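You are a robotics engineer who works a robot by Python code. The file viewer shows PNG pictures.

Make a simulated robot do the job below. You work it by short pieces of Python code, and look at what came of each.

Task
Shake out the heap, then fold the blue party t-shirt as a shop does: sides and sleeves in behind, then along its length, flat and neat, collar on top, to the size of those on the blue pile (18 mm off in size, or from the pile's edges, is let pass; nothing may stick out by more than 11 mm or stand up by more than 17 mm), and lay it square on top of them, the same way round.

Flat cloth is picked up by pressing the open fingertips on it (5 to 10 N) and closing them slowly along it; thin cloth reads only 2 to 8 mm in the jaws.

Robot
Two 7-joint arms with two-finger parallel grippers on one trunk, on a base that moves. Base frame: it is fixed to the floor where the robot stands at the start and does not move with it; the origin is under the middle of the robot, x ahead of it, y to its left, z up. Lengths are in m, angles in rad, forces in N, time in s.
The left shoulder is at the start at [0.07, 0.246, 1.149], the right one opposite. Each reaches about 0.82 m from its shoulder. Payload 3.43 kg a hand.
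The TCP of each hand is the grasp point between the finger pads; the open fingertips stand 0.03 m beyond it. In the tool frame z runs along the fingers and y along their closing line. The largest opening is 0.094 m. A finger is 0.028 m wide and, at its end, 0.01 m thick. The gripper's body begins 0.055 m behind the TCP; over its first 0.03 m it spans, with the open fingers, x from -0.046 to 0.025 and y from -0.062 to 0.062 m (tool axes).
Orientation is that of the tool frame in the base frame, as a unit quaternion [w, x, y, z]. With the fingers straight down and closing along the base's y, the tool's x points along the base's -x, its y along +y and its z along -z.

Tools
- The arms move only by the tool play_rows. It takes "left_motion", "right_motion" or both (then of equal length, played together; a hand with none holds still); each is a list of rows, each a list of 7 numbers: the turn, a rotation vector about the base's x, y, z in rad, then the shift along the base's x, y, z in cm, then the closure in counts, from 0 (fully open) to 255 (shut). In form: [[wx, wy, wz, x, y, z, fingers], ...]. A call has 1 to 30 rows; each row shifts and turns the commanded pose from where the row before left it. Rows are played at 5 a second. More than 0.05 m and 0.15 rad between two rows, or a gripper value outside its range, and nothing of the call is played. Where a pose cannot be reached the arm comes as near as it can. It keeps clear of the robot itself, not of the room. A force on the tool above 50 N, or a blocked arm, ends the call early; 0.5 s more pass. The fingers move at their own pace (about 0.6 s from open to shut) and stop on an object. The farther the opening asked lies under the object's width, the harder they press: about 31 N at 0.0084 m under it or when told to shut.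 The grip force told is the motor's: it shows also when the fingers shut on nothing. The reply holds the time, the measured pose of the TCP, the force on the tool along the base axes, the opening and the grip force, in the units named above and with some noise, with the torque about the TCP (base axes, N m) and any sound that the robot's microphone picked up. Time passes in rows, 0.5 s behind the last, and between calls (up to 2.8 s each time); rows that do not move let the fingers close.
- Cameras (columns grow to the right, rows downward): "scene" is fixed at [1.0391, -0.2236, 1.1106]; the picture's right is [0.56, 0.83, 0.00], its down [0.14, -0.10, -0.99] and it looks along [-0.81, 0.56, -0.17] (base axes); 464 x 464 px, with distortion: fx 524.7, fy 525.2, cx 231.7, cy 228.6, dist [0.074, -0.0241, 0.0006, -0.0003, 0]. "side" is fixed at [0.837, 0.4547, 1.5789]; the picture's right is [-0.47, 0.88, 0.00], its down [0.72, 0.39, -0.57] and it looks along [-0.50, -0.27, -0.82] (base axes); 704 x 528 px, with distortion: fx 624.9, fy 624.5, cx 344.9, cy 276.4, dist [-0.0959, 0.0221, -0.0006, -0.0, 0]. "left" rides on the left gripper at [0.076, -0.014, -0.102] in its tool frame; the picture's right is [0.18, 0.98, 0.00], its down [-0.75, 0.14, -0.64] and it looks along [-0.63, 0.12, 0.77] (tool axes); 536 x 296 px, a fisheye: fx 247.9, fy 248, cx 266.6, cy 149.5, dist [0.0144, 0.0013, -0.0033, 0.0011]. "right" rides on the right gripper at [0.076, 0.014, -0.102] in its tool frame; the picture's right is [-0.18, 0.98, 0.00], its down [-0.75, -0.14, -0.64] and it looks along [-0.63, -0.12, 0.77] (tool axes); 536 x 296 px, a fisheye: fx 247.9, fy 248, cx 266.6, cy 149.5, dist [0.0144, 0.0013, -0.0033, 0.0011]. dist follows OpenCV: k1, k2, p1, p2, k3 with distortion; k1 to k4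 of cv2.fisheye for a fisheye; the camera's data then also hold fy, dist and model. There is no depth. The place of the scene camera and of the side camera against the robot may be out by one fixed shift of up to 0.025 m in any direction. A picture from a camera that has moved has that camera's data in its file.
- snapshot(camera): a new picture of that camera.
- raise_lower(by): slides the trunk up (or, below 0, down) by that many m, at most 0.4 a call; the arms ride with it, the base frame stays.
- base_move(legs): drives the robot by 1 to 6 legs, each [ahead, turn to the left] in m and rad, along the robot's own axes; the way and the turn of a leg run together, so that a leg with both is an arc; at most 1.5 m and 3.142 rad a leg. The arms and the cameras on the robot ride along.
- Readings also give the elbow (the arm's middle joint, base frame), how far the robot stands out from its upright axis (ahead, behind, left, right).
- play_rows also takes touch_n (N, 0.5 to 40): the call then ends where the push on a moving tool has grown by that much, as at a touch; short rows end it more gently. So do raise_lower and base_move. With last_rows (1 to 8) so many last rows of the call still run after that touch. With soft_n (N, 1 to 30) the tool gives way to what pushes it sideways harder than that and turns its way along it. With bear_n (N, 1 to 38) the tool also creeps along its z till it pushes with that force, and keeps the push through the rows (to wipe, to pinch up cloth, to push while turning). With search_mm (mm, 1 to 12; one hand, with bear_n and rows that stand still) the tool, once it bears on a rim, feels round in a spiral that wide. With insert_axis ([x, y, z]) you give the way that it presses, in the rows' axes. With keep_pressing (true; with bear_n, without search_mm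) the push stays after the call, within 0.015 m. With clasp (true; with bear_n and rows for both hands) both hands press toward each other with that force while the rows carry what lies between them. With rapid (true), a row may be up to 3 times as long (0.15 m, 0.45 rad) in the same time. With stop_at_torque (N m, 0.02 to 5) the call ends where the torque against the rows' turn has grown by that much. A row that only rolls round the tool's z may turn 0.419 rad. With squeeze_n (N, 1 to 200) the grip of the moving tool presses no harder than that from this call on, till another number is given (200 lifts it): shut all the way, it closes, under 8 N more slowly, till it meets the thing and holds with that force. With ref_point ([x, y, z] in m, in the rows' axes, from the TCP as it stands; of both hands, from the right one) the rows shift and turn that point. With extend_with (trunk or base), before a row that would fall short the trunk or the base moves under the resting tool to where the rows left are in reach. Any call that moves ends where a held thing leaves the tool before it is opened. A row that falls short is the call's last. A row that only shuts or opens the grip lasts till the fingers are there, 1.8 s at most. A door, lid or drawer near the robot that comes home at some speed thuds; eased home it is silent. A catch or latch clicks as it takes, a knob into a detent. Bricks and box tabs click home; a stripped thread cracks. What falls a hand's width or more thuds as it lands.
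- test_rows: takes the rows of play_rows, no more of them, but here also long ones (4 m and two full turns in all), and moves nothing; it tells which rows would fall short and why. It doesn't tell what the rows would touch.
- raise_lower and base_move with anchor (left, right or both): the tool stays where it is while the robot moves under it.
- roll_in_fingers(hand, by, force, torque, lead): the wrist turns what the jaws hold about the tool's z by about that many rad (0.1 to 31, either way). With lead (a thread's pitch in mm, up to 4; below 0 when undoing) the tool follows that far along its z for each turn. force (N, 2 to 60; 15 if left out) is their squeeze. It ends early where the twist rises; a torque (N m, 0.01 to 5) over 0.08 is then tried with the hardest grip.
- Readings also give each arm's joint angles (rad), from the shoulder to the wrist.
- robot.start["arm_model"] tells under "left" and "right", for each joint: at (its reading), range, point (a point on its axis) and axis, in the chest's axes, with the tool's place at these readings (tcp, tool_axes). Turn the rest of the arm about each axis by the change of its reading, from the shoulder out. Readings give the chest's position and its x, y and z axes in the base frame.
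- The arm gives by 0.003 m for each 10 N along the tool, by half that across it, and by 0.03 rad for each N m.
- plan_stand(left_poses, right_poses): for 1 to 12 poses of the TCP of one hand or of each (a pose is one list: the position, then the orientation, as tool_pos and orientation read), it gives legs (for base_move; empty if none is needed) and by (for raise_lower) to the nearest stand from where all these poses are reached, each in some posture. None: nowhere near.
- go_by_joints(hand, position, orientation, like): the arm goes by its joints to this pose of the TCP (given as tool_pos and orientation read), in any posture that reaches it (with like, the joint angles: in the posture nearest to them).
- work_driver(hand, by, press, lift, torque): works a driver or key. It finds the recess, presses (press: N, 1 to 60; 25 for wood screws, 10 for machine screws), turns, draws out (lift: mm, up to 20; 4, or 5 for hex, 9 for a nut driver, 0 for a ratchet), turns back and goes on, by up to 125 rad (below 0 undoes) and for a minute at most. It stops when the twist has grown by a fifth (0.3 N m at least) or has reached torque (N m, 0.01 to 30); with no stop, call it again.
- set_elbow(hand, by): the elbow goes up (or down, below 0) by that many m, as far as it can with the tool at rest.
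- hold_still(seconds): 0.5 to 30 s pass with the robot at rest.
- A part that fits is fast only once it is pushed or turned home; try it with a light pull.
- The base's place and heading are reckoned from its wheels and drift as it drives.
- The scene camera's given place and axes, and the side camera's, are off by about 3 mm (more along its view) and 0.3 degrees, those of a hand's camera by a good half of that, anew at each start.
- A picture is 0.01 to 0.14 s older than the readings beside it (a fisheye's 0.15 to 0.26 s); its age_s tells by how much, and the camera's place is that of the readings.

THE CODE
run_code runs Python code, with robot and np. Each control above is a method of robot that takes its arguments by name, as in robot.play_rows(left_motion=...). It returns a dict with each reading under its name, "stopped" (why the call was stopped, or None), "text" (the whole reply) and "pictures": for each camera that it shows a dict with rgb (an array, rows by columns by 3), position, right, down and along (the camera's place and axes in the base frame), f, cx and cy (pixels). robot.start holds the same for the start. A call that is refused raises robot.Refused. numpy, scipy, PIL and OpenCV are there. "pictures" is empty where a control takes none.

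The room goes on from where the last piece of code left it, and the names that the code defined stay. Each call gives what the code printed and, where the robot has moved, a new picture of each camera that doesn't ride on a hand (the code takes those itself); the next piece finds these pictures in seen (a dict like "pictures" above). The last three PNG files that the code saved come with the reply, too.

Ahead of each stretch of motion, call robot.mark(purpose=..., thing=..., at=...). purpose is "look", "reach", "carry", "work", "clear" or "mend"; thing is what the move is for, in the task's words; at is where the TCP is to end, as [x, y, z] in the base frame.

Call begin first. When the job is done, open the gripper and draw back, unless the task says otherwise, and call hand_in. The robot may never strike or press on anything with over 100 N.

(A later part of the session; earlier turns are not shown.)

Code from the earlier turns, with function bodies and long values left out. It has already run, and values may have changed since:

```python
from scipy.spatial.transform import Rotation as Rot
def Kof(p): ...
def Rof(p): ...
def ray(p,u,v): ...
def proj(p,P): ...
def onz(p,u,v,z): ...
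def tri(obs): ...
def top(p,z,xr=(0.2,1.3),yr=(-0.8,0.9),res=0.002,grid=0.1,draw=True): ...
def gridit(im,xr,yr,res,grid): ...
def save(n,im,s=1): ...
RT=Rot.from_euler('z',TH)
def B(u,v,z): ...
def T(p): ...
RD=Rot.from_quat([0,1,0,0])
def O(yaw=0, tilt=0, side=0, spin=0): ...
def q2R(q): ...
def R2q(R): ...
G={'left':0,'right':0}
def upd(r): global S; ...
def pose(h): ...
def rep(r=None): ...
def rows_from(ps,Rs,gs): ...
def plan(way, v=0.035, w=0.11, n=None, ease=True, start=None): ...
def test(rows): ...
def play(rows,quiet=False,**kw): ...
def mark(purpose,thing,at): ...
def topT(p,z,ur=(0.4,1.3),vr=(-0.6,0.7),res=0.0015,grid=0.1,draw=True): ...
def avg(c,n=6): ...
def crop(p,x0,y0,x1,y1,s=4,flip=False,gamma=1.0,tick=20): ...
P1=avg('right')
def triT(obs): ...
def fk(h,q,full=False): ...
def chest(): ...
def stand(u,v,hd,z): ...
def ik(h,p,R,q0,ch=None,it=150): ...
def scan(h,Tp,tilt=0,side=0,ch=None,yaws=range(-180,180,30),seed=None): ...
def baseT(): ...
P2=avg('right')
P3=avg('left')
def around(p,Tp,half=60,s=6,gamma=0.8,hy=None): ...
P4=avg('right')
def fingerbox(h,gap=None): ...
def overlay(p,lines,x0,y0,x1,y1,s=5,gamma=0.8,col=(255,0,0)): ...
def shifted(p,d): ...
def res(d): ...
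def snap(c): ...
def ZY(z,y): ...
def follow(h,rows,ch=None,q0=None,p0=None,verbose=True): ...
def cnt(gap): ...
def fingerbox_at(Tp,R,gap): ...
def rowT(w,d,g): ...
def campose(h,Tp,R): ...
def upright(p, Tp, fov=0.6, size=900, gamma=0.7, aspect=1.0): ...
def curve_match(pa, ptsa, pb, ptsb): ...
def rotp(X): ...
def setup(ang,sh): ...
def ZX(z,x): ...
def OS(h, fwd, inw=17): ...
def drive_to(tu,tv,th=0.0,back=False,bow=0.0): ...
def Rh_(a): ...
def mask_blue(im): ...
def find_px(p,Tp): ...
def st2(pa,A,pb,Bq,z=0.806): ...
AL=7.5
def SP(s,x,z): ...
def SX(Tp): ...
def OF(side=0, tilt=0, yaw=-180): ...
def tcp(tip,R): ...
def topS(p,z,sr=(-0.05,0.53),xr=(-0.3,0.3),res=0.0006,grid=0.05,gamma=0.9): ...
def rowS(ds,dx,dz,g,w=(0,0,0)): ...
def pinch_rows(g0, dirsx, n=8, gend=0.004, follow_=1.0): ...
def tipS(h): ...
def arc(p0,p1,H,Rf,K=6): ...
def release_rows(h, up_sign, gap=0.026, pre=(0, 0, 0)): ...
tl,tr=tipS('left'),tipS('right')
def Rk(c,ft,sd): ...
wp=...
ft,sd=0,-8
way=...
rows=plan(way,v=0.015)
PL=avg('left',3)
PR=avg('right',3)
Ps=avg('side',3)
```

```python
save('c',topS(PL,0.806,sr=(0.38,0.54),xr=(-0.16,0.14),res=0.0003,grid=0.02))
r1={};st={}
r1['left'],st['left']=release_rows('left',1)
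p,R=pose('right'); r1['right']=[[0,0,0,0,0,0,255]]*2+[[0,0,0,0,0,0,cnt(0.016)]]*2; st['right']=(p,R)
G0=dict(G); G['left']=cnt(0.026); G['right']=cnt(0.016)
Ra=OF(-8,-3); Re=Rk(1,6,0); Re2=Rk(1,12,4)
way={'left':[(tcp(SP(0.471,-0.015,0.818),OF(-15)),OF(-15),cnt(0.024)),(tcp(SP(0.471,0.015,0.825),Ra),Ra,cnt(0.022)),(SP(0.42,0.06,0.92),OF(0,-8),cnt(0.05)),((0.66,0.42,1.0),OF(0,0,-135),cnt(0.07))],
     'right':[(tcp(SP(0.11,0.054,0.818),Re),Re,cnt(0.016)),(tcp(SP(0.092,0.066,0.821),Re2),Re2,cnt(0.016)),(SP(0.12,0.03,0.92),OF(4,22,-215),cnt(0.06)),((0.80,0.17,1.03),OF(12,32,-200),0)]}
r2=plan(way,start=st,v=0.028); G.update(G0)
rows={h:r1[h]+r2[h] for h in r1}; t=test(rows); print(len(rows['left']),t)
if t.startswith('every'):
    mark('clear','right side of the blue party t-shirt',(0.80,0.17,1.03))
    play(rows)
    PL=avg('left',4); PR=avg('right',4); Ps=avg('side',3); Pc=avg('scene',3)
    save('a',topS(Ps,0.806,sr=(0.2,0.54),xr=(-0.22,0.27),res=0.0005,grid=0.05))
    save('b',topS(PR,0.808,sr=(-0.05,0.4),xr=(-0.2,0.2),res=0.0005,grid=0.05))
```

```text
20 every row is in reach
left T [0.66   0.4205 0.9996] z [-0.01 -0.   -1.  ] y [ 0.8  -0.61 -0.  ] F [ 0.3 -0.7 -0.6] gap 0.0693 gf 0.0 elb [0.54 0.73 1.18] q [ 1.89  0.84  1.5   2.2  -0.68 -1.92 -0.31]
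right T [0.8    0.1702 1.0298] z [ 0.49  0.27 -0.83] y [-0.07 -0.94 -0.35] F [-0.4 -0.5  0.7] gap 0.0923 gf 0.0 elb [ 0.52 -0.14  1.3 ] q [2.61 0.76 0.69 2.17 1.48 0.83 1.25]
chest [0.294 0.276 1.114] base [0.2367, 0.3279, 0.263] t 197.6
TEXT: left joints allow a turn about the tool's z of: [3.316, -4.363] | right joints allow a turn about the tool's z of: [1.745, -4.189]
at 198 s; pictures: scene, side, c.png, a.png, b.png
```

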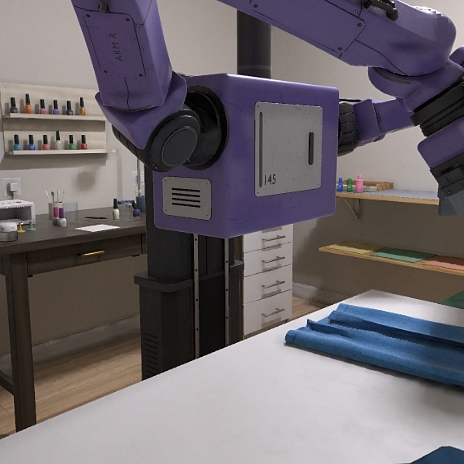

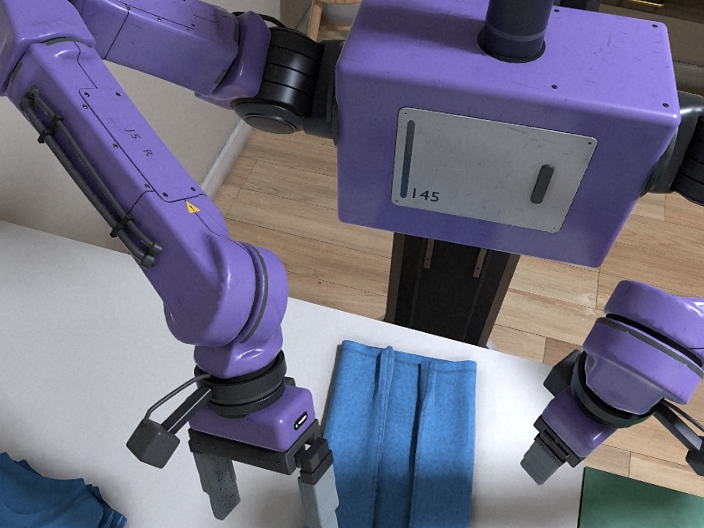

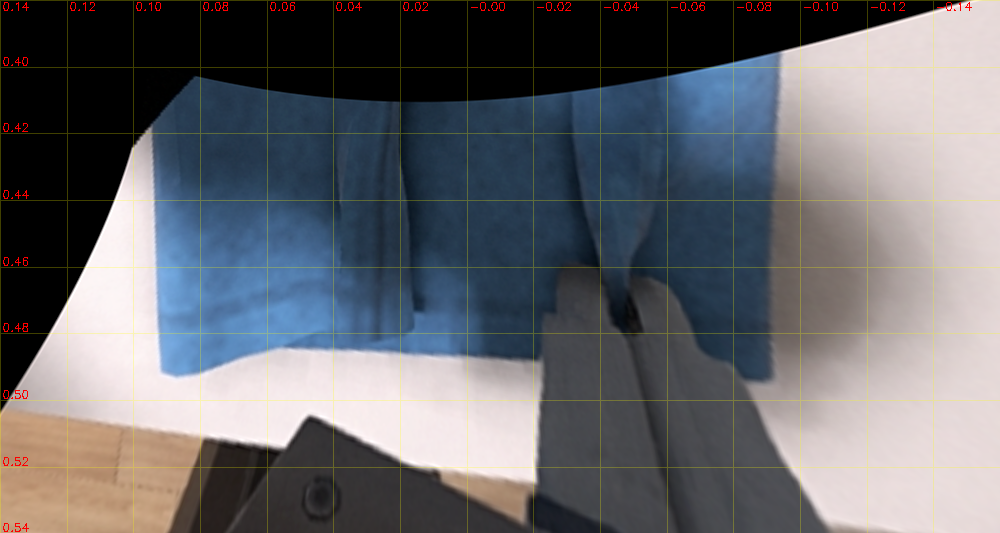

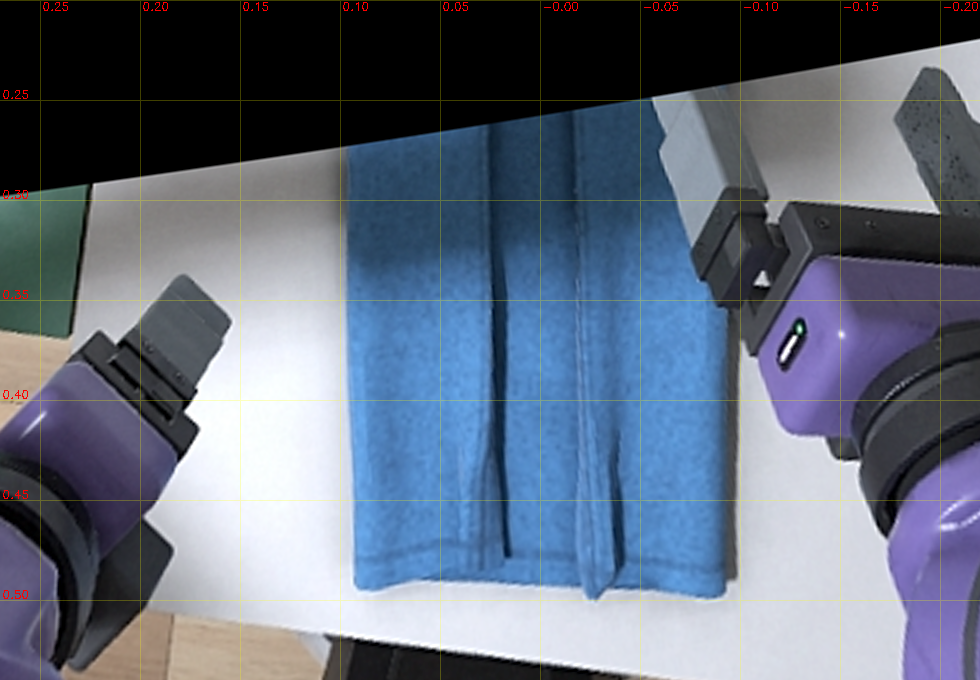

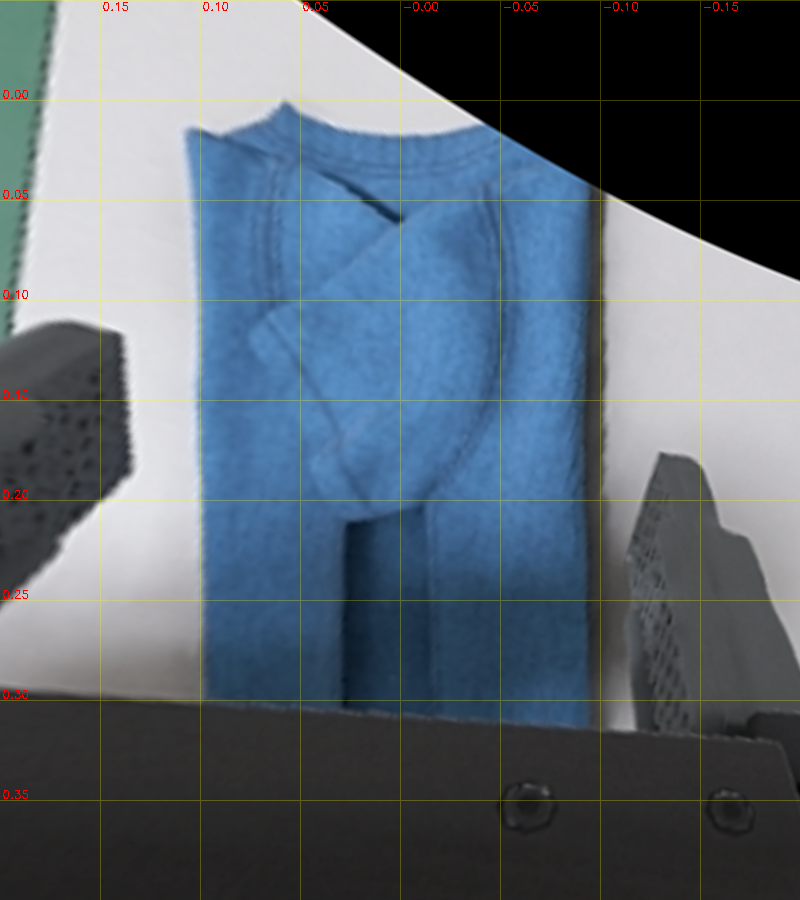

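```python
Pc=avg('scene',8); Ps=avg('side',4)
ln=[[B(*SP(s,-0.09,z)) for s in (0.49,0.2)] for z in (0.80,0.81,0.82)]
save('a',overlay(Pc,ln,275,290,464,400,6.5,0.6)); save('b',crop(Pc,275,290,464,400,6.5,False,0.55,10))
print('R flap corner',SX(triT([(Ps,390,346),(Pc,309,319)])[0]))
print('L loop top',SX(triT([(Ps,472,360),(Pc,340,304)])[0]))
print('R loop top',SX(triT([(Ps,347,340),(Pc,290,331)])[0]))
save('c',topS(PL,0.808,sr=(-0.05,0.53),xr=(-0.2,0.2),res=0.0006,grid=0.05))
```

```text
R flap corner [ 0.48722071 -0.02491811  0.8192    ]
L loop top [0.48707437 0.08651612 0.8145    ]
R loop top [ 0.48708406 -0.08363831  0.8177    ]
at 198 s; pictures: a.png, b.png, c.png
```

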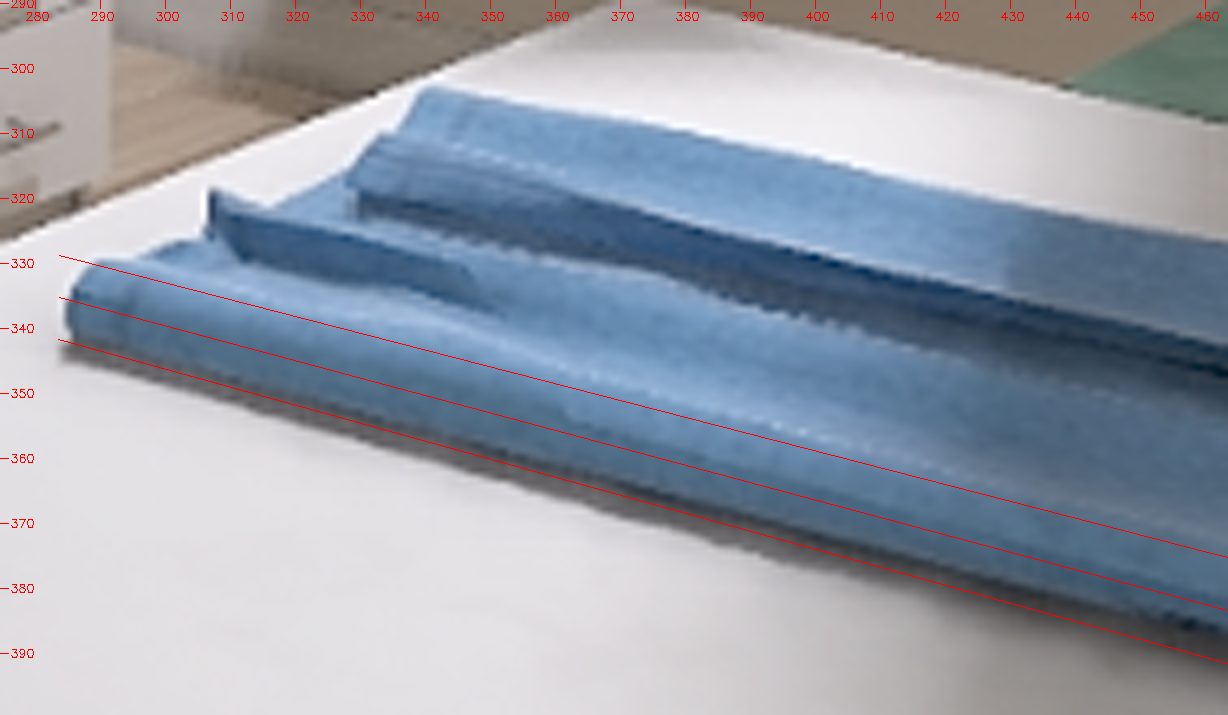

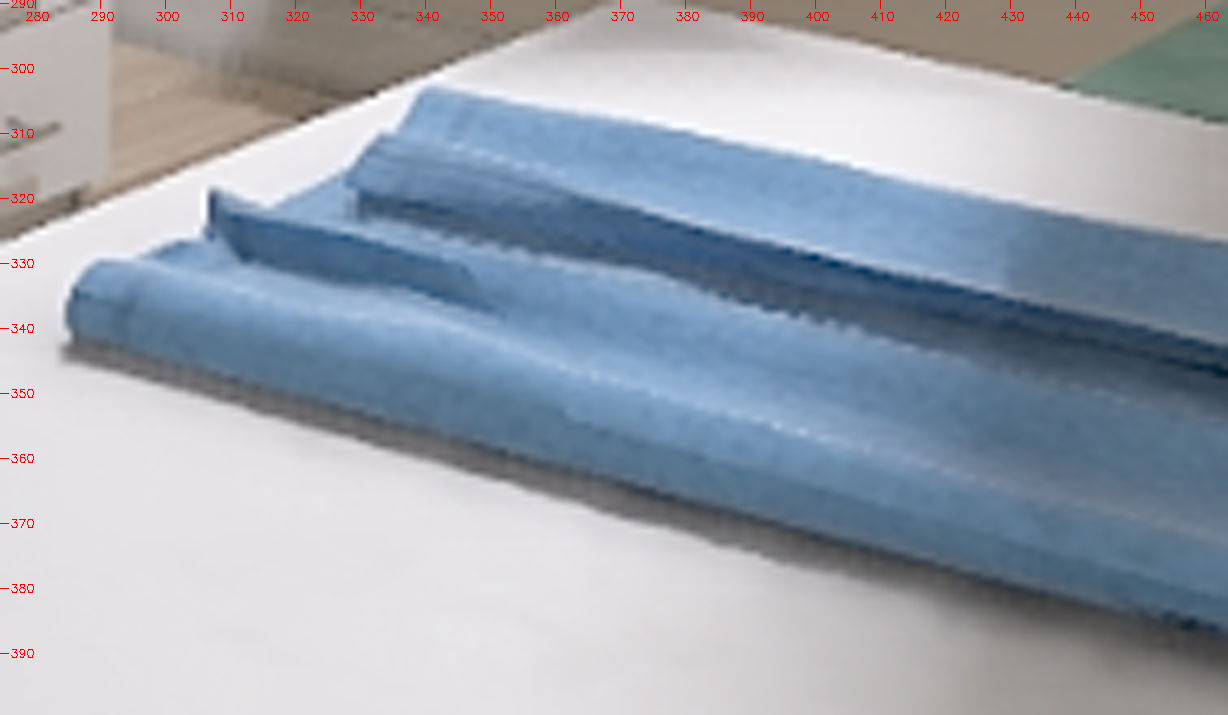

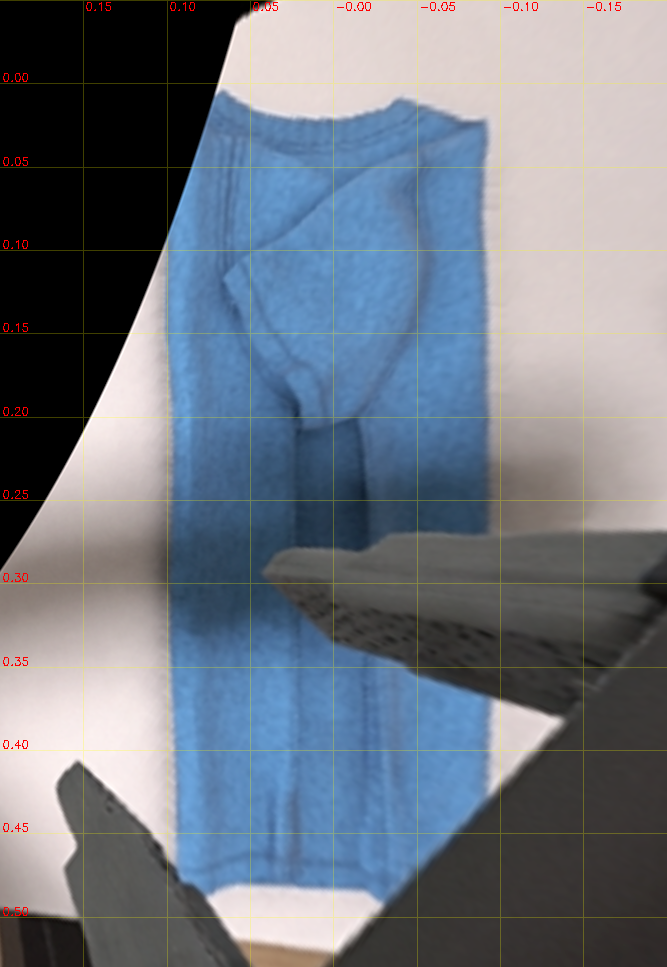

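```python
print('far L top',triT([(P1,277.5,166.5),(P2,152.5,109.5),(P3,38.5,173)]))
print('far R top',triT([(P1,222,169.5),(P2,93,108.5),(P3,4,162.5)]))
print('balloon spot',triT([(P1,242,160.3),(P2,110.3,94.5),(P3,10.8,154)]))
print('string end',triT([(P1,244.5,146),(P2,107.3,70.3),(P3,3.5,135)]))
print('collar R top',triT([(P1,217.5,118.5),(P2,76.5,28.5)]))
print('shoulder L top',triT([(P1,278,124),(P2,139,36.5),(P4,235.5,143.5)]))
ims=[topT(p,0.853,ur=(0.76,1.08),vr=(-0.25,0.02),res=0.0007,grid=0.05) for p in (P1,P2,P3)]
save('a',np.hstack(ims))
save('b',crop(PL,0,0,536,296,2.4,True,0.8,50))
```

```text
far L top (array([ 1.0335, -0.0279,  0.861 ]), [0.004, 0.0064, 0.0032])
far R top (array([ 1.0365, -0.2099,  0.8582]), [0.0023, 0.0043, 0.0029])
balloon spot (array([ 0.989 , -0.1374,  0.8567]), [0.0031, 0.0051, 0.0037])
string end (array([ 0.9148, -0.121 ,  0.8583]), [0.0032, 0.0056, 0.0034])
collar R top (array([ 0.8016, -0.176 ,  0.8541]), [0.002, 0.002])
shoulder L top (array([ 0.8226, -0.0245,  0.8683]), [0.0037, 0.0033, 0.003])
at 198 s; pictures: a.png, b.png
```

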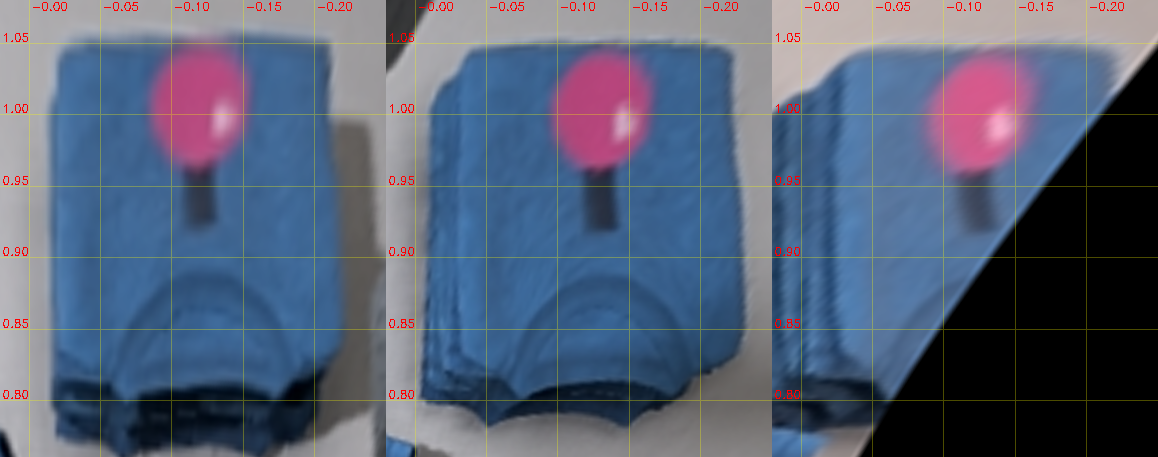

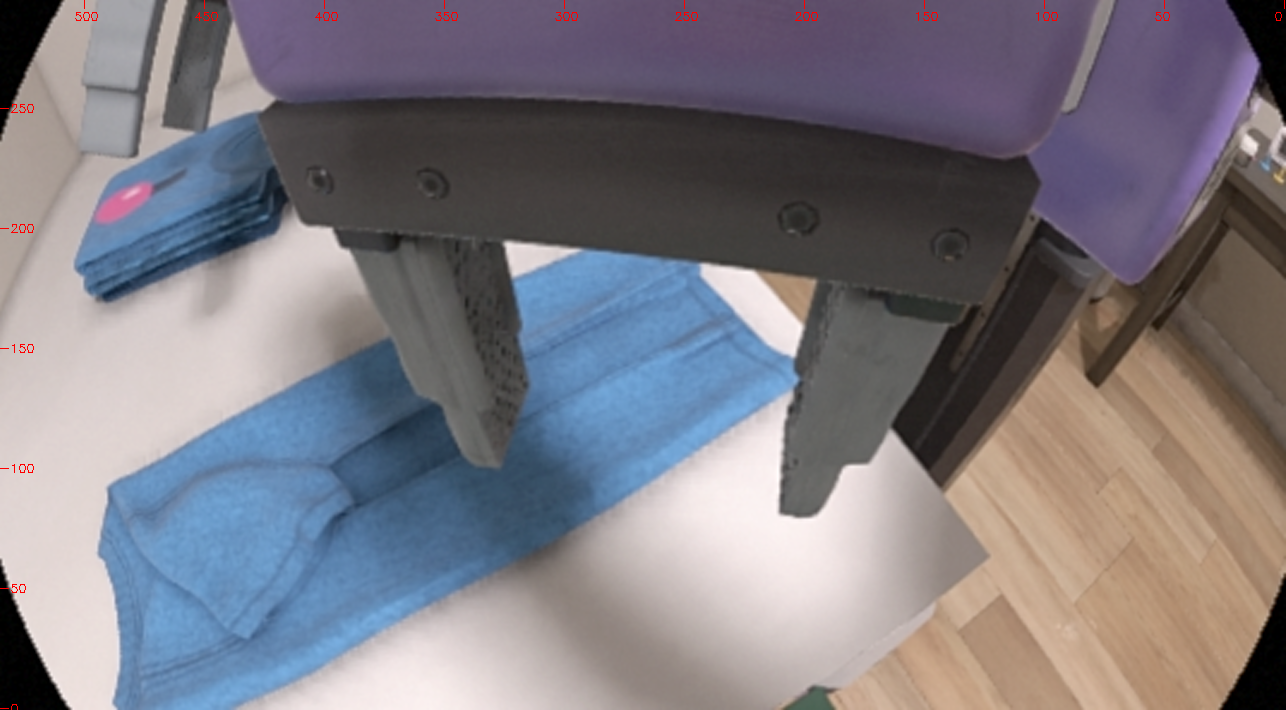

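```python
def OE(h,tilt=0,lean=0,al=None):
    # closing along the strip, camera outward; tilt>0: fingers toward the collar end; lean>0: wrist outward
    s=1 if h=='left' else -1
    return RT*Rh_(AL if al is None else al)*Rot.from_euler('y',-tilt,degrees=True)*Rot.from_euler('x',-s*lean,degrees=True)*Rh_(-90*s)*RD
mark('work','crease the blue party t-shirt where it is to bend',SP(0.245,0,0.835))
r=upd(robot.raise_lower(by=0.11,anchor='both')); rep(r)
XC={'left':0.083,'right':-0.079}
w1={h:[(SP(0.25,XC[h]*1.3,0.93),OE(h),cnt(0.035)),(SP(0.247,XC[h],0.86),OE(h),cnt(0.035)),(SP(0.247,XC[h],0.835),OE(h),cnt(0.035))] for h in XC}
print(test(plan(w1)))
for xx in (0.065,0.07,0.075):
    w2={h:w1[h]+[(SP(0.36,np.sign(XC[h])*xx,0.89),OE(h)),(SP(0.475,np.sign(XC[h])*xx,0.87),OE(h)),(SP(0.475,np.sign(XC[h])*xx,0.83),OE(h))] for h in XC}
    print(xx,test(plan(w2)))
```

```text
left T [0.6601 0.4203 0.9988] z [-0.01 -0.   -1.  ] y [ 0.79 -0.61 -0.  ] F [ 0.4 -0.7 -0.8] gap 0.0693 gf 0.1 elb [0.55 0.74 1.23] q [ 1.63  0.84  1.4   2.22 -1.08 -1.74 -0.37]
right T [0.8001 0.1703 1.0287] z [ 0.49  0.27 -0.83] y [-0.07 -0.94 -0.35] F [-0.7 -1.1  0.9] gap 0.0923 gf 0.0 elb [ 0.57 -0.12  1.38] q [2.38 0.68 0.59 2.19 1.04 0.64 1.69]
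chest [0.294 0.276 1.224] base [0.2367, 0.3279, 0.263] t 199.7
every row is in reach
0.065 every row is in reach
0.07 every row is in reach
0.075 every row is in reach
at 200 s; pictures: scene, side
```

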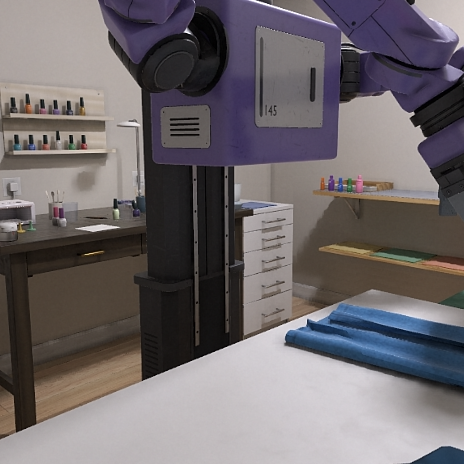

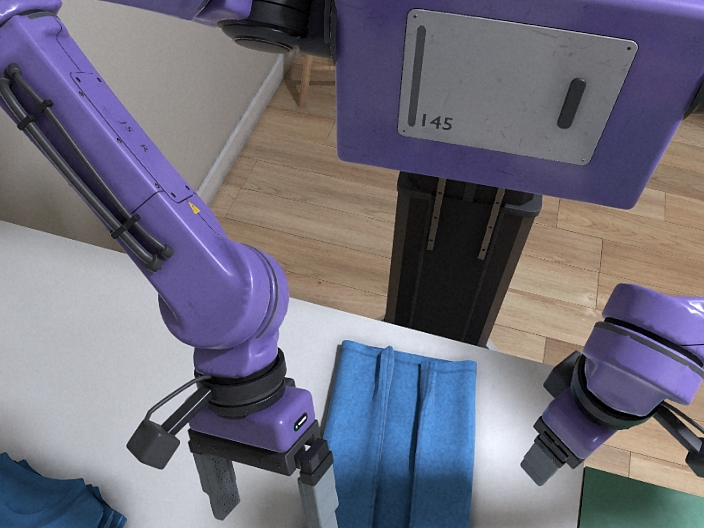

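```python
XC={'left':0.085,'right':-0.079}
w1={h:[(SP(0.25,XC[h]*1.3,0.93),OE(h),cnt(0.035)),(SP(0.247,XC[h],0.865),OE(h),cnt(0.035)),(SP(0.247,XC[h],0.8325),OE(h),cnt(0.035))] for h in XC}
rows=plan(w1,v=0.03,w=0.13)
for h in rows: rows[h]+=[[0,0,0,0,0,0,cnt(0.035)]]*4
play(rows); print(tipS('left'),tipS('right'))
XH={'left':0.069,'right':-0.067}
w2={h:[(SP(0.252,XC[h],0.872),OE(h),cnt(0.035)),(SP(0.37,XH[h]*1.1,0.895),OE(h),cnt(0.045)),(SP(0.474,XH[h],0.885),OE(h),cnt(0.05))] for h in XC}
mark('reach','hem of the blue party t-shirt',SP(0.474,0,0.832))
play(plan(w2,v=0.035))
PL=avg('left',4); PR=avg('right',4); Ps=avg('side',3); Pc=avg('scene',6)
save('a',np.hstack([topS(p,0.806,sr=(0.2,0.54),xr=(-0.13,0.13),res=0.0004,grid=0.02) for p in (PL,PR)]))
save('b',crop(Pc,275,290,464,400,6.5,False,0.55,10))
```

```text
left T [0.7366 0.3573 0.8349] z [ 0.  0. -1.] y [0.99 0.13 0.  ] F [0.6 1.  3.8] gap 0.0352 gf 0.1 elb [0.61 0.64 1.16] q [ 1.36  0.43  1.25  1.65 -1.42 -1.4   0.2 ]
right T [0.7578 0.1957 0.8347] z [ 0. -0. -1.] y [-0.99 -0.13 -0.  ] F [ 0.6 -0.8  4.5] gap 0.0352 gf 0.0 elb [ 0.66 -0.03  1.25] q [1.76 0.35 0.74 1.7  1.44 0.93 2.48]
chest [0.293 0.276 1.225] base [0.2367, 0.3279, 0.263] t 203.8
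TEXT: left joints allow a turn about the tool's z of: [3.142, -2.793] | right joints allow a turn about the tool's z of: [0.524, -5.411]
[0.24697201 0.08433929 0.80490006] [ 0.24705423 -0.07875877  0.80470012]
left T [0.514  0.3129 0.8833] z [ 0. -0. -1.] y [0.99 0.13 0.  ] F [-0.1 -0.3 -0.5] gap 0.0502 gf 0.1 elb [0.62 0.61 1.18] q [ 1.45  0.34  1.11  2.31 -1.56 -1.54  1.01]
right T [0.5316 0.1776 0.8836] z [-0.01  0.   -1.  ] y [-0.99 -0.13  0.01] F [ 0.5 -0.1  0.1] gap 0.0484 gf 0.0 elb [ 0.63 -0.12  1.21] q [1.57 0.69 0.94 2.49 0.64 1.42 3.  ]
chest [0.294 0.275 1.225] base [0.2367, 0.3279, 0.263] t 206.4
TEXT: left joints allow a turn about the tool's z of: [4.014, -1.92] | right joints allow a turn about the tool's z of: [1.92, -4.363]
at 206 s; pictures: scene, side, a.png, b.png
```

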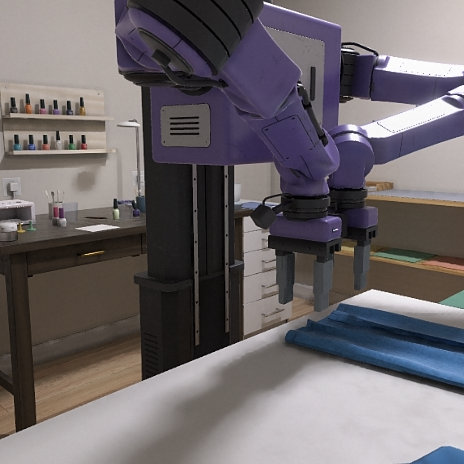

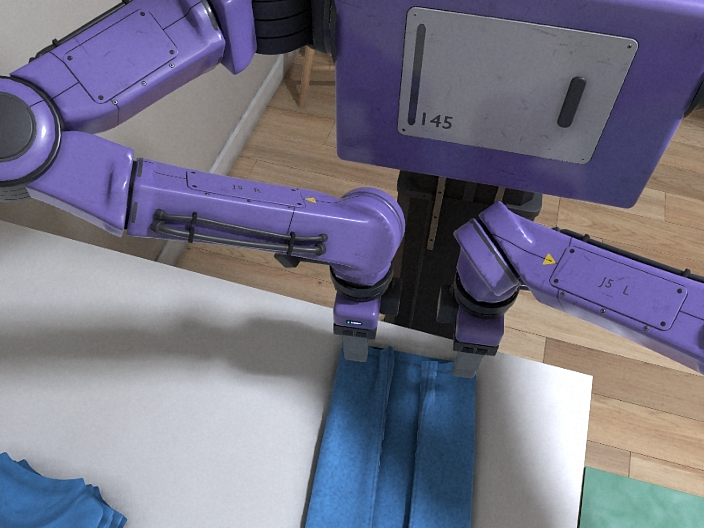

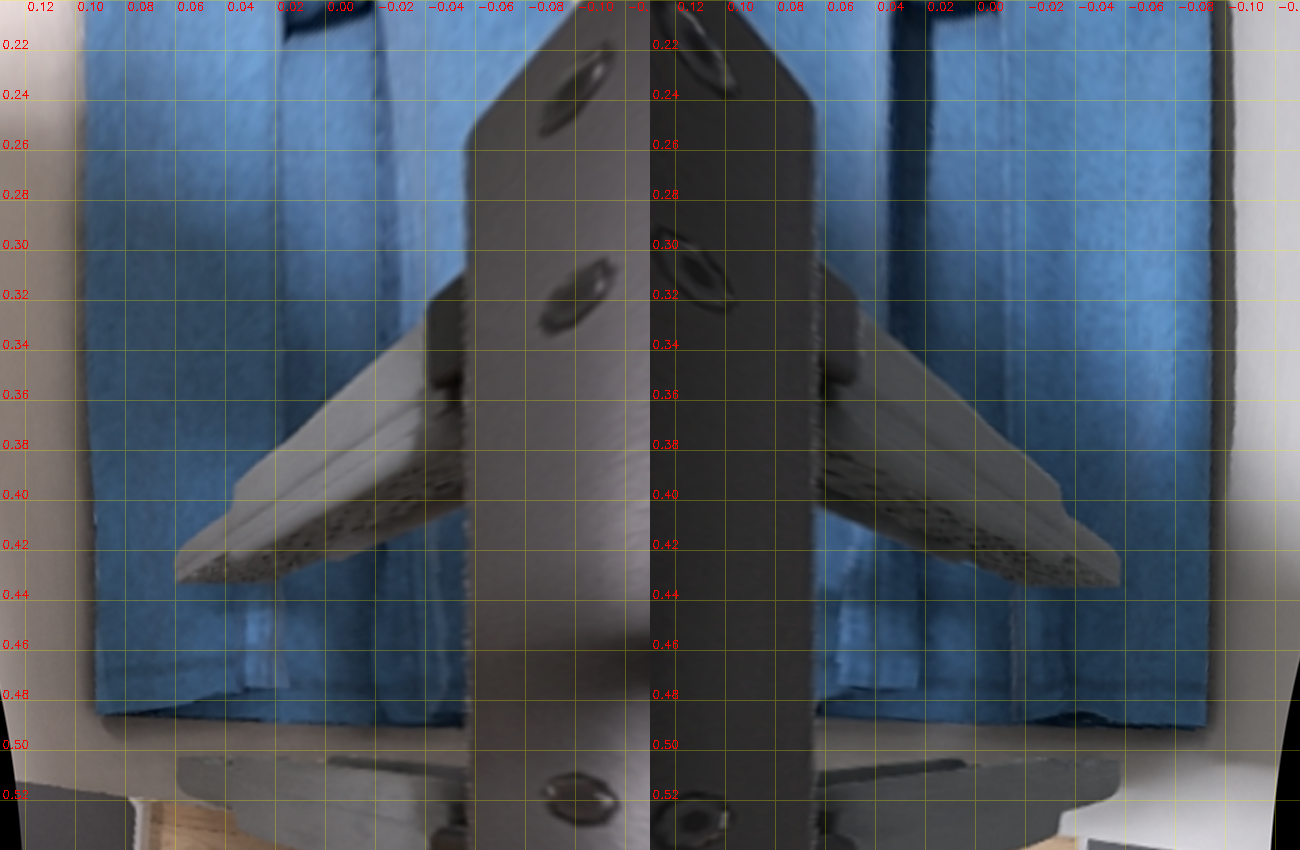

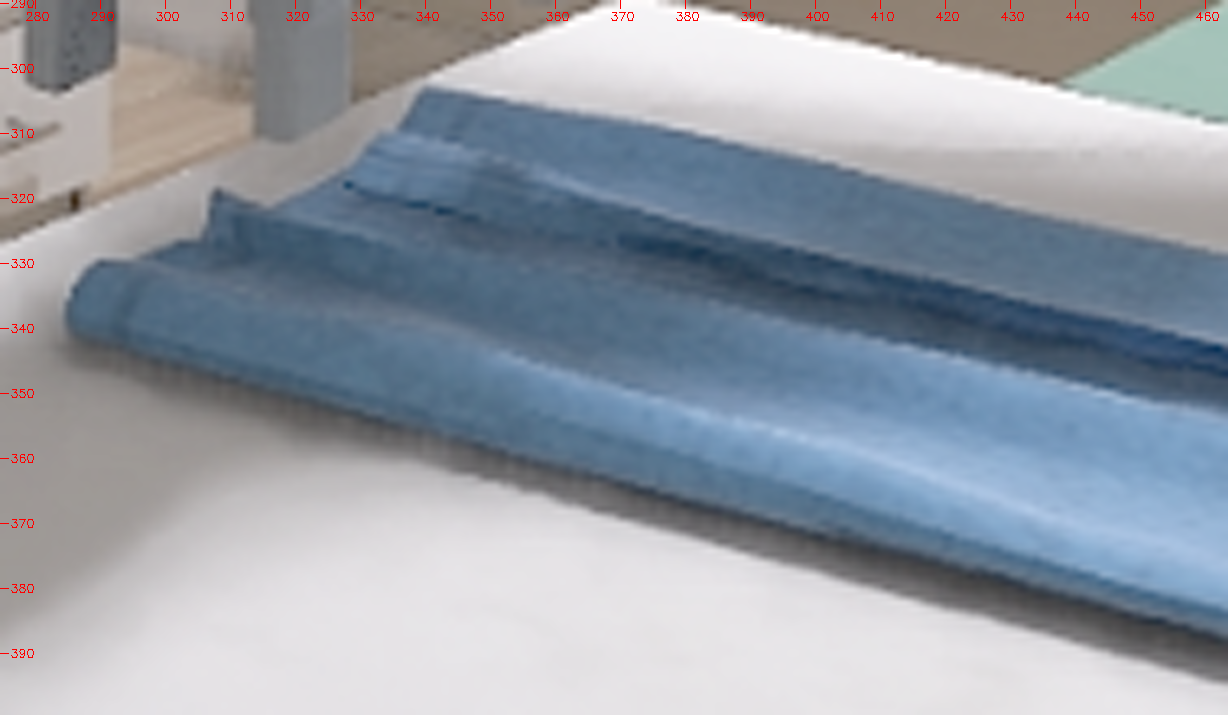

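```python
SH_={'left':0.479,'right':0.483}
way={h:[(tcp(SP(SH_[h],XH[h],0.815),OE(h,3)),OE(h,3),cnt(0.046))] for h in XH}
rows=plan(way,v=0.02)
for h in rows:
    for r_ in rows[h]: r_[6]=cnt(0.046)
t=test(plan({h:way[h]+[(tcp(SP(SH_[h],XH[h],0.80),OE(h,3)),OE(h,3))] for h in XH})); print(t)
if t.startswith('every'):
    play(rows,quiet=True)
    r=play({h:[[0,0,0,0,0,0,G[h]]]*8 for h in XH},bear_n=8); print(tipS('left'),tipS('right'))
    PL=avg('left',3); PR=avg('right',3)
    save('a',np.vstack([crop(PL,130,20,400,180,4,True,0.6),crop(PR,130,20,400,180,4,True,0.6)]))
```

```text
every row is in reach
left T [0.5068 0.3115 0.8325] z [ 0.05  0.01 -1.  ] y [0.99 0.13 0.05] F [-0.1  0.8  7.7] gap 0.0463 gf 0.6 elb [0.62 0.6  1.15] q [ 1.34  0.27  1.    2.22 -1.76 -1.51  1.07]
right T [0.5208 0.1772 0.8323] z [ 0.06  0.01 -1.  ] y [-0.99 -0.13 -0.06] F [ 0.4 -1.3  8.9] gap 0.0455 gf 0.1 elb [ 0.62 -0.12  1.15] q [1.32 0.68 0.93 2.41 0.31 1.5  3.02]
chest [0.293 0.276 1.226] base [0.2367, 0.3279, 0.263] t 209.4
TEXT: left joints allow a turn about the tool's z of: [4.189, -1.92] | right joints allow a turn about the tool's z of: [1.571, -3.84]
[0.47921278 0.06887518 0.80254438] [ 0.48272168 -0.06616419  0.80235399]
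at 209 s; pictures: scene, side, a.png
```

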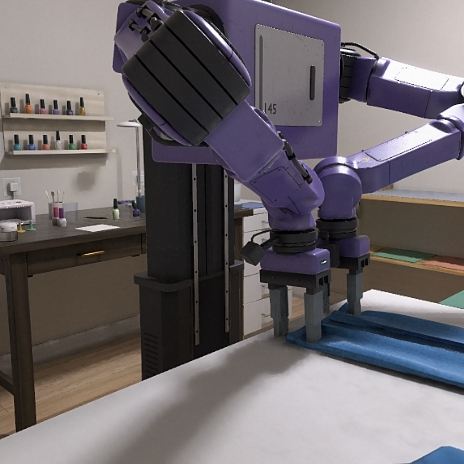

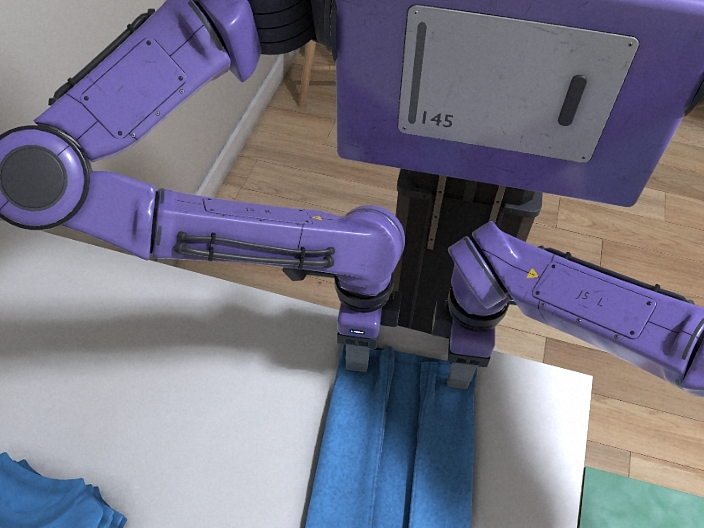

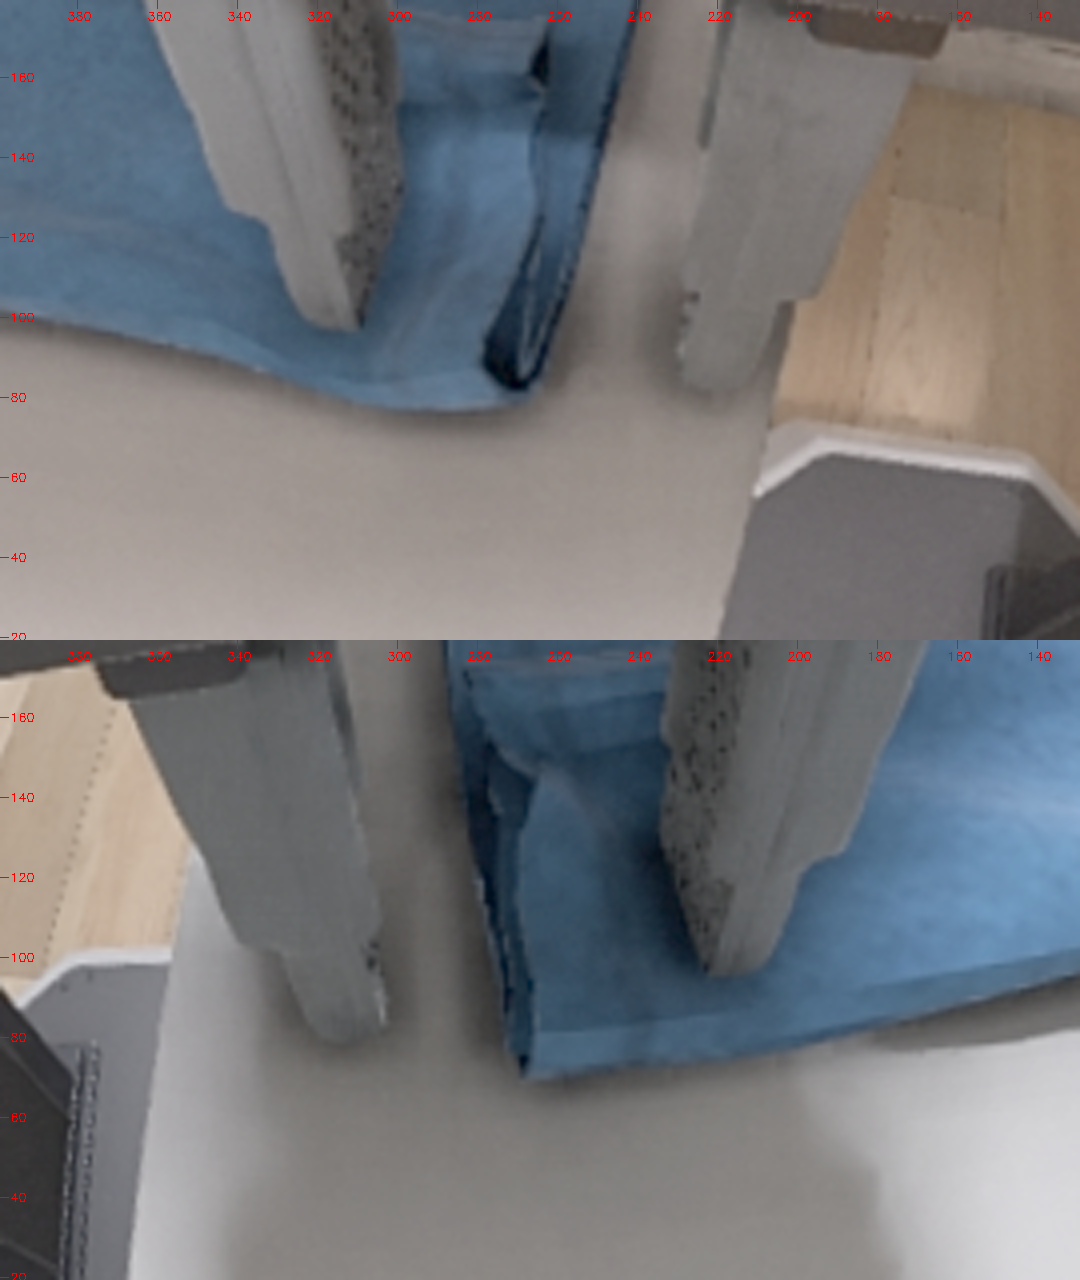

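```python
rows={h:pinch_rows(0.046,(-1,0),n=7,gend=0.006) for h in XH}
r=play(rows,bear_n=7); print(tipS('left'),tipS('right'))
PL=avg('left',3); PR=avg('right',3); Pc=avg('scene',3)
save('a',np.vstack([crop(PL,130,20,400,180,4,True,0.6),crop(PR,130,20,400,180,4,True,0.6)]))
save('b',crop(Pc,275,280,464,400,6,False,0.55,10))
```

```text
left T [0.5257 0.3137 0.8339] z [ 0.05  0.01 -1.  ] y [0.99 0.13 0.05] F [-1.6 -0.5  7. ] gap 0.0055 gf 3.5 elb [0.62 0.6  1.15] q [ 1.37  0.3   1.01  2.2  -1.73 -1.48  0.99]
right T [0.5393 0.1794 0.8336] z [ 0.06  0.01 -1.  ] y [-0.99 -0.13 -0.06] F [-0.6 -0.1  6.5] gap 0.0048 gf 31.3 elb [ 0.62 -0.12  1.15] q [1.34 0.7  0.96 2.38 0.38 1.47 2.96]
chest [0.293 0.276 1.226] base [0.2367, 0.3279, 0.263] t 216.6
TEXT: left joints allow a turn about the tool's z of: [4.014, -2.094] | right joints allow a turn about the tool's z of: [1.571, -4.014]
[0.46024366 0.06858349 0.80394254] [ 0.46398868 -0.06631962  0.80365481]
at 217 s; pictures: scene, side, a.png, b.png
```

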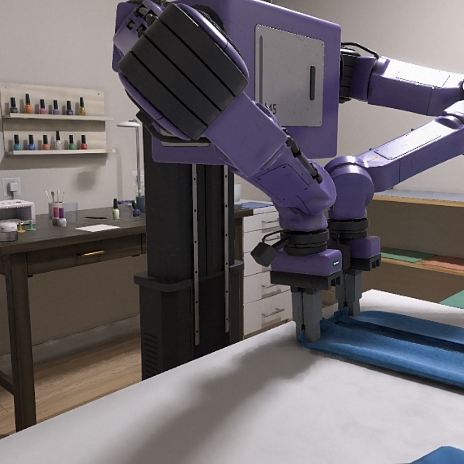

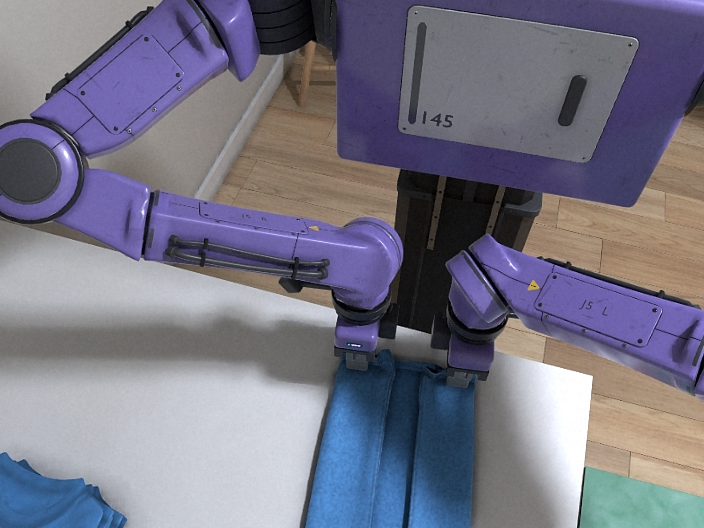

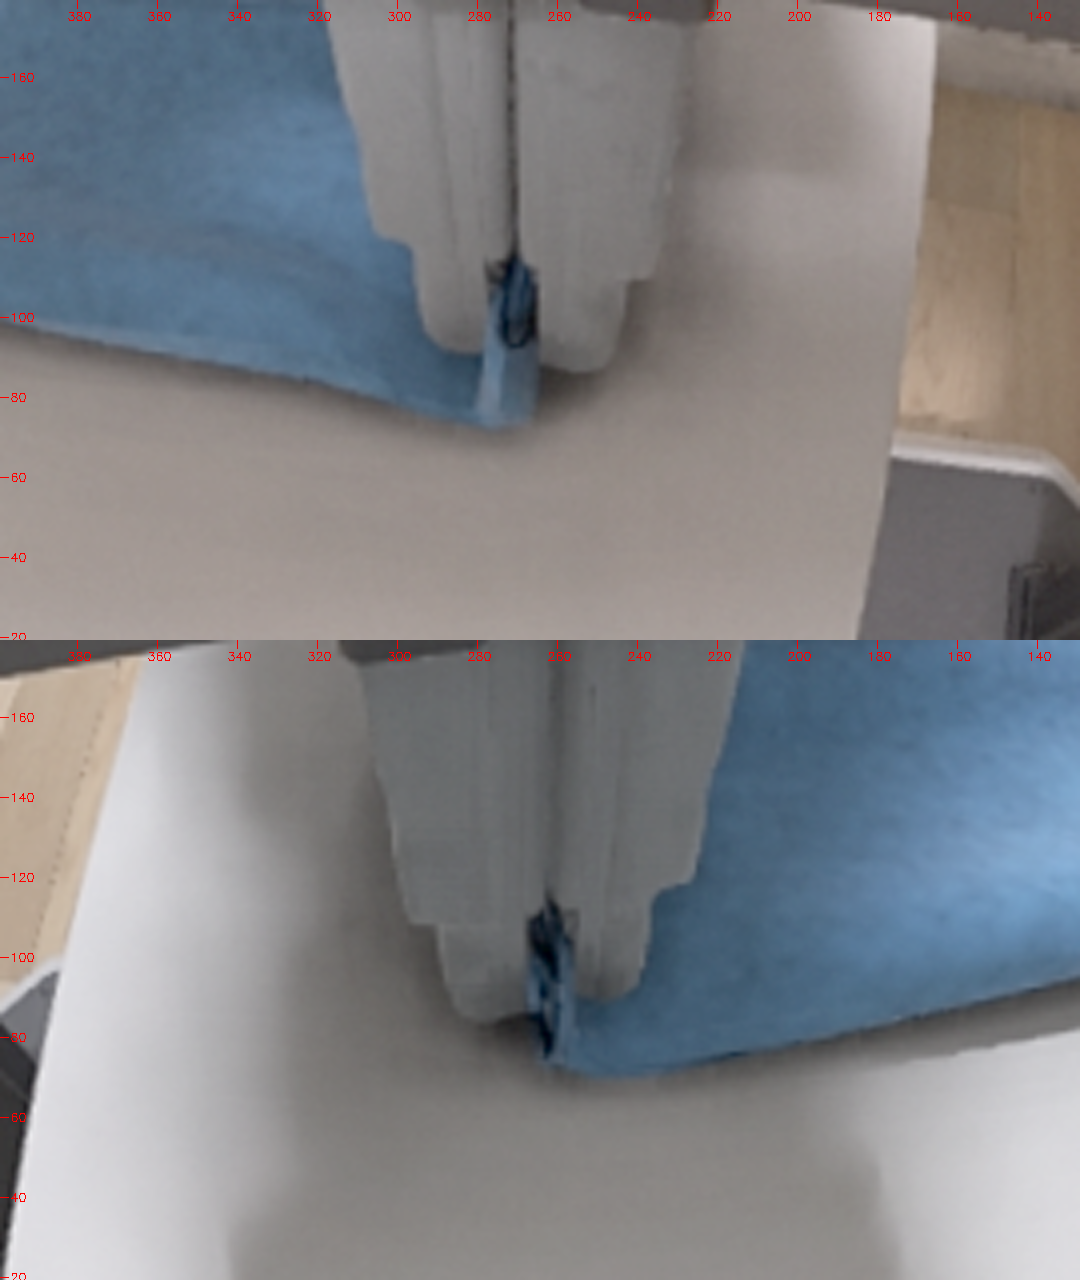

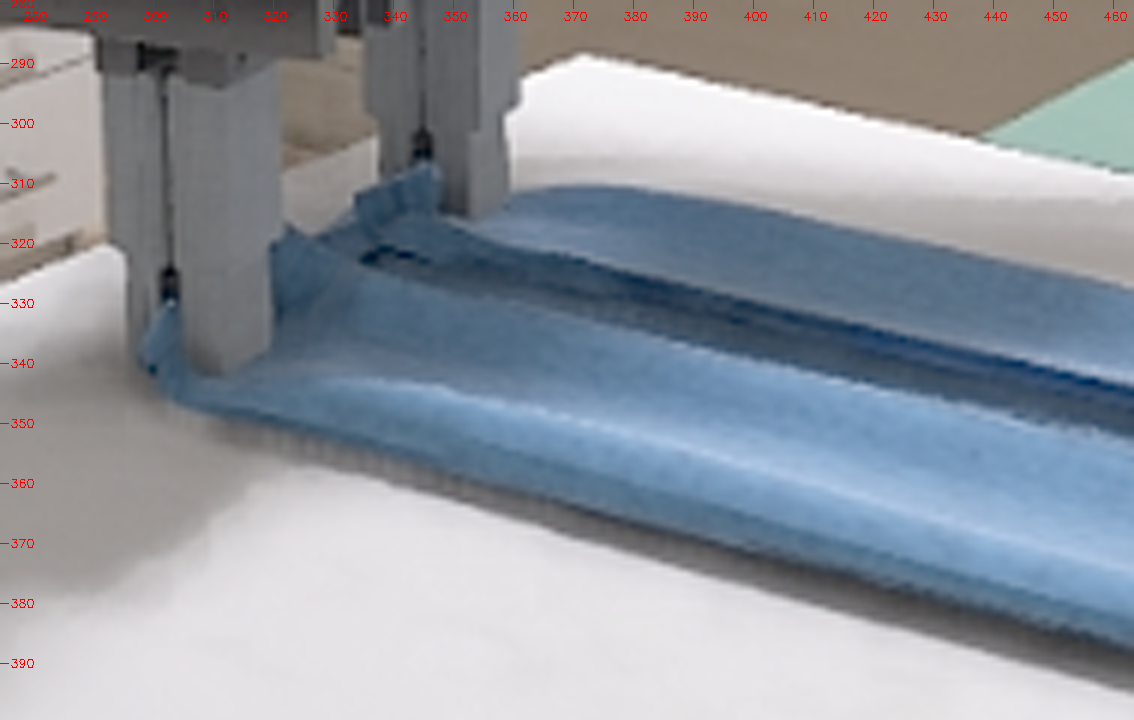

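```python
t0={h:tipS(h) for h in XH}
def W(h,ds,z,tilt,dx=0): 
    R=OE(h,tilt); return (tcp(SP(t0[h][0]-ds,t0[h][1]+dx,z),R),R)
way={h:[W(h,0.008,0.835,3),W(h,0.035,0.885,2),W(h,0.085,0.94,0,0.001),W(h,0.165,0.972,-3,0.002)] for h in XH}
rows=plan(way,v=0.022); t=test(rows); print(t)
if t.startswith('every'):
    mark('work','fold the blue party t-shirt along its length',SP(0.05,0,0.85))
    r=play(rows,quiet=True)
    if not r['stopped']:
        r=upd(robot.base_move(legs=[[0.085,0.0]])); rep(r); print(tipS('left'),tipS('right'),baseT())
    Ps=avg('side',3); Pc=avg('scene',3); PL=avg('left',3); PR=avg('right',3)
    save('a',np.vstack([crop(PL,60,0,476,180,2.8,True,0.7),crop(PR,60,0,476,180,2.8,True,0.7)]))
```

```text
every row is in reach
left T [0.7794 0.3434 0.9993] z [-0.05 -0.   -1.  ] y [ 0.99  0.13 -0.05] F [ 0.2 -0.6 -0.6] gap 0.0055 gf 3.3 elb [0.69 0.66 1.25] q [ 1.69  0.5   1.35  1.94 -0.97 -1.67  0.42]
right T [0.7932 0.2081 0.999 ] z [-0.06 -0.01 -1.  ] y [-0.99 -0.13  0.06] F [ 0.2 -0.2 -0.8] gap 0.0047 gf 31.1 elb [ 0.71 -0.11  1.23] q [1.63 0.71 1.41 2.04 1.06 1.76 2.28]
chest [0.38  0.281 1.225] base [0.3186, 0.3458, 0.259] t 221.9
[0.20802686 0.06498854 0.9693438 ] [ 0.21208843 -0.07108963  0.96904713] (np.float64(0.3801205203384094), np.float64(0.27675257906234024), 0.062)
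at 222 s; pictures: scene, side, a.png
```

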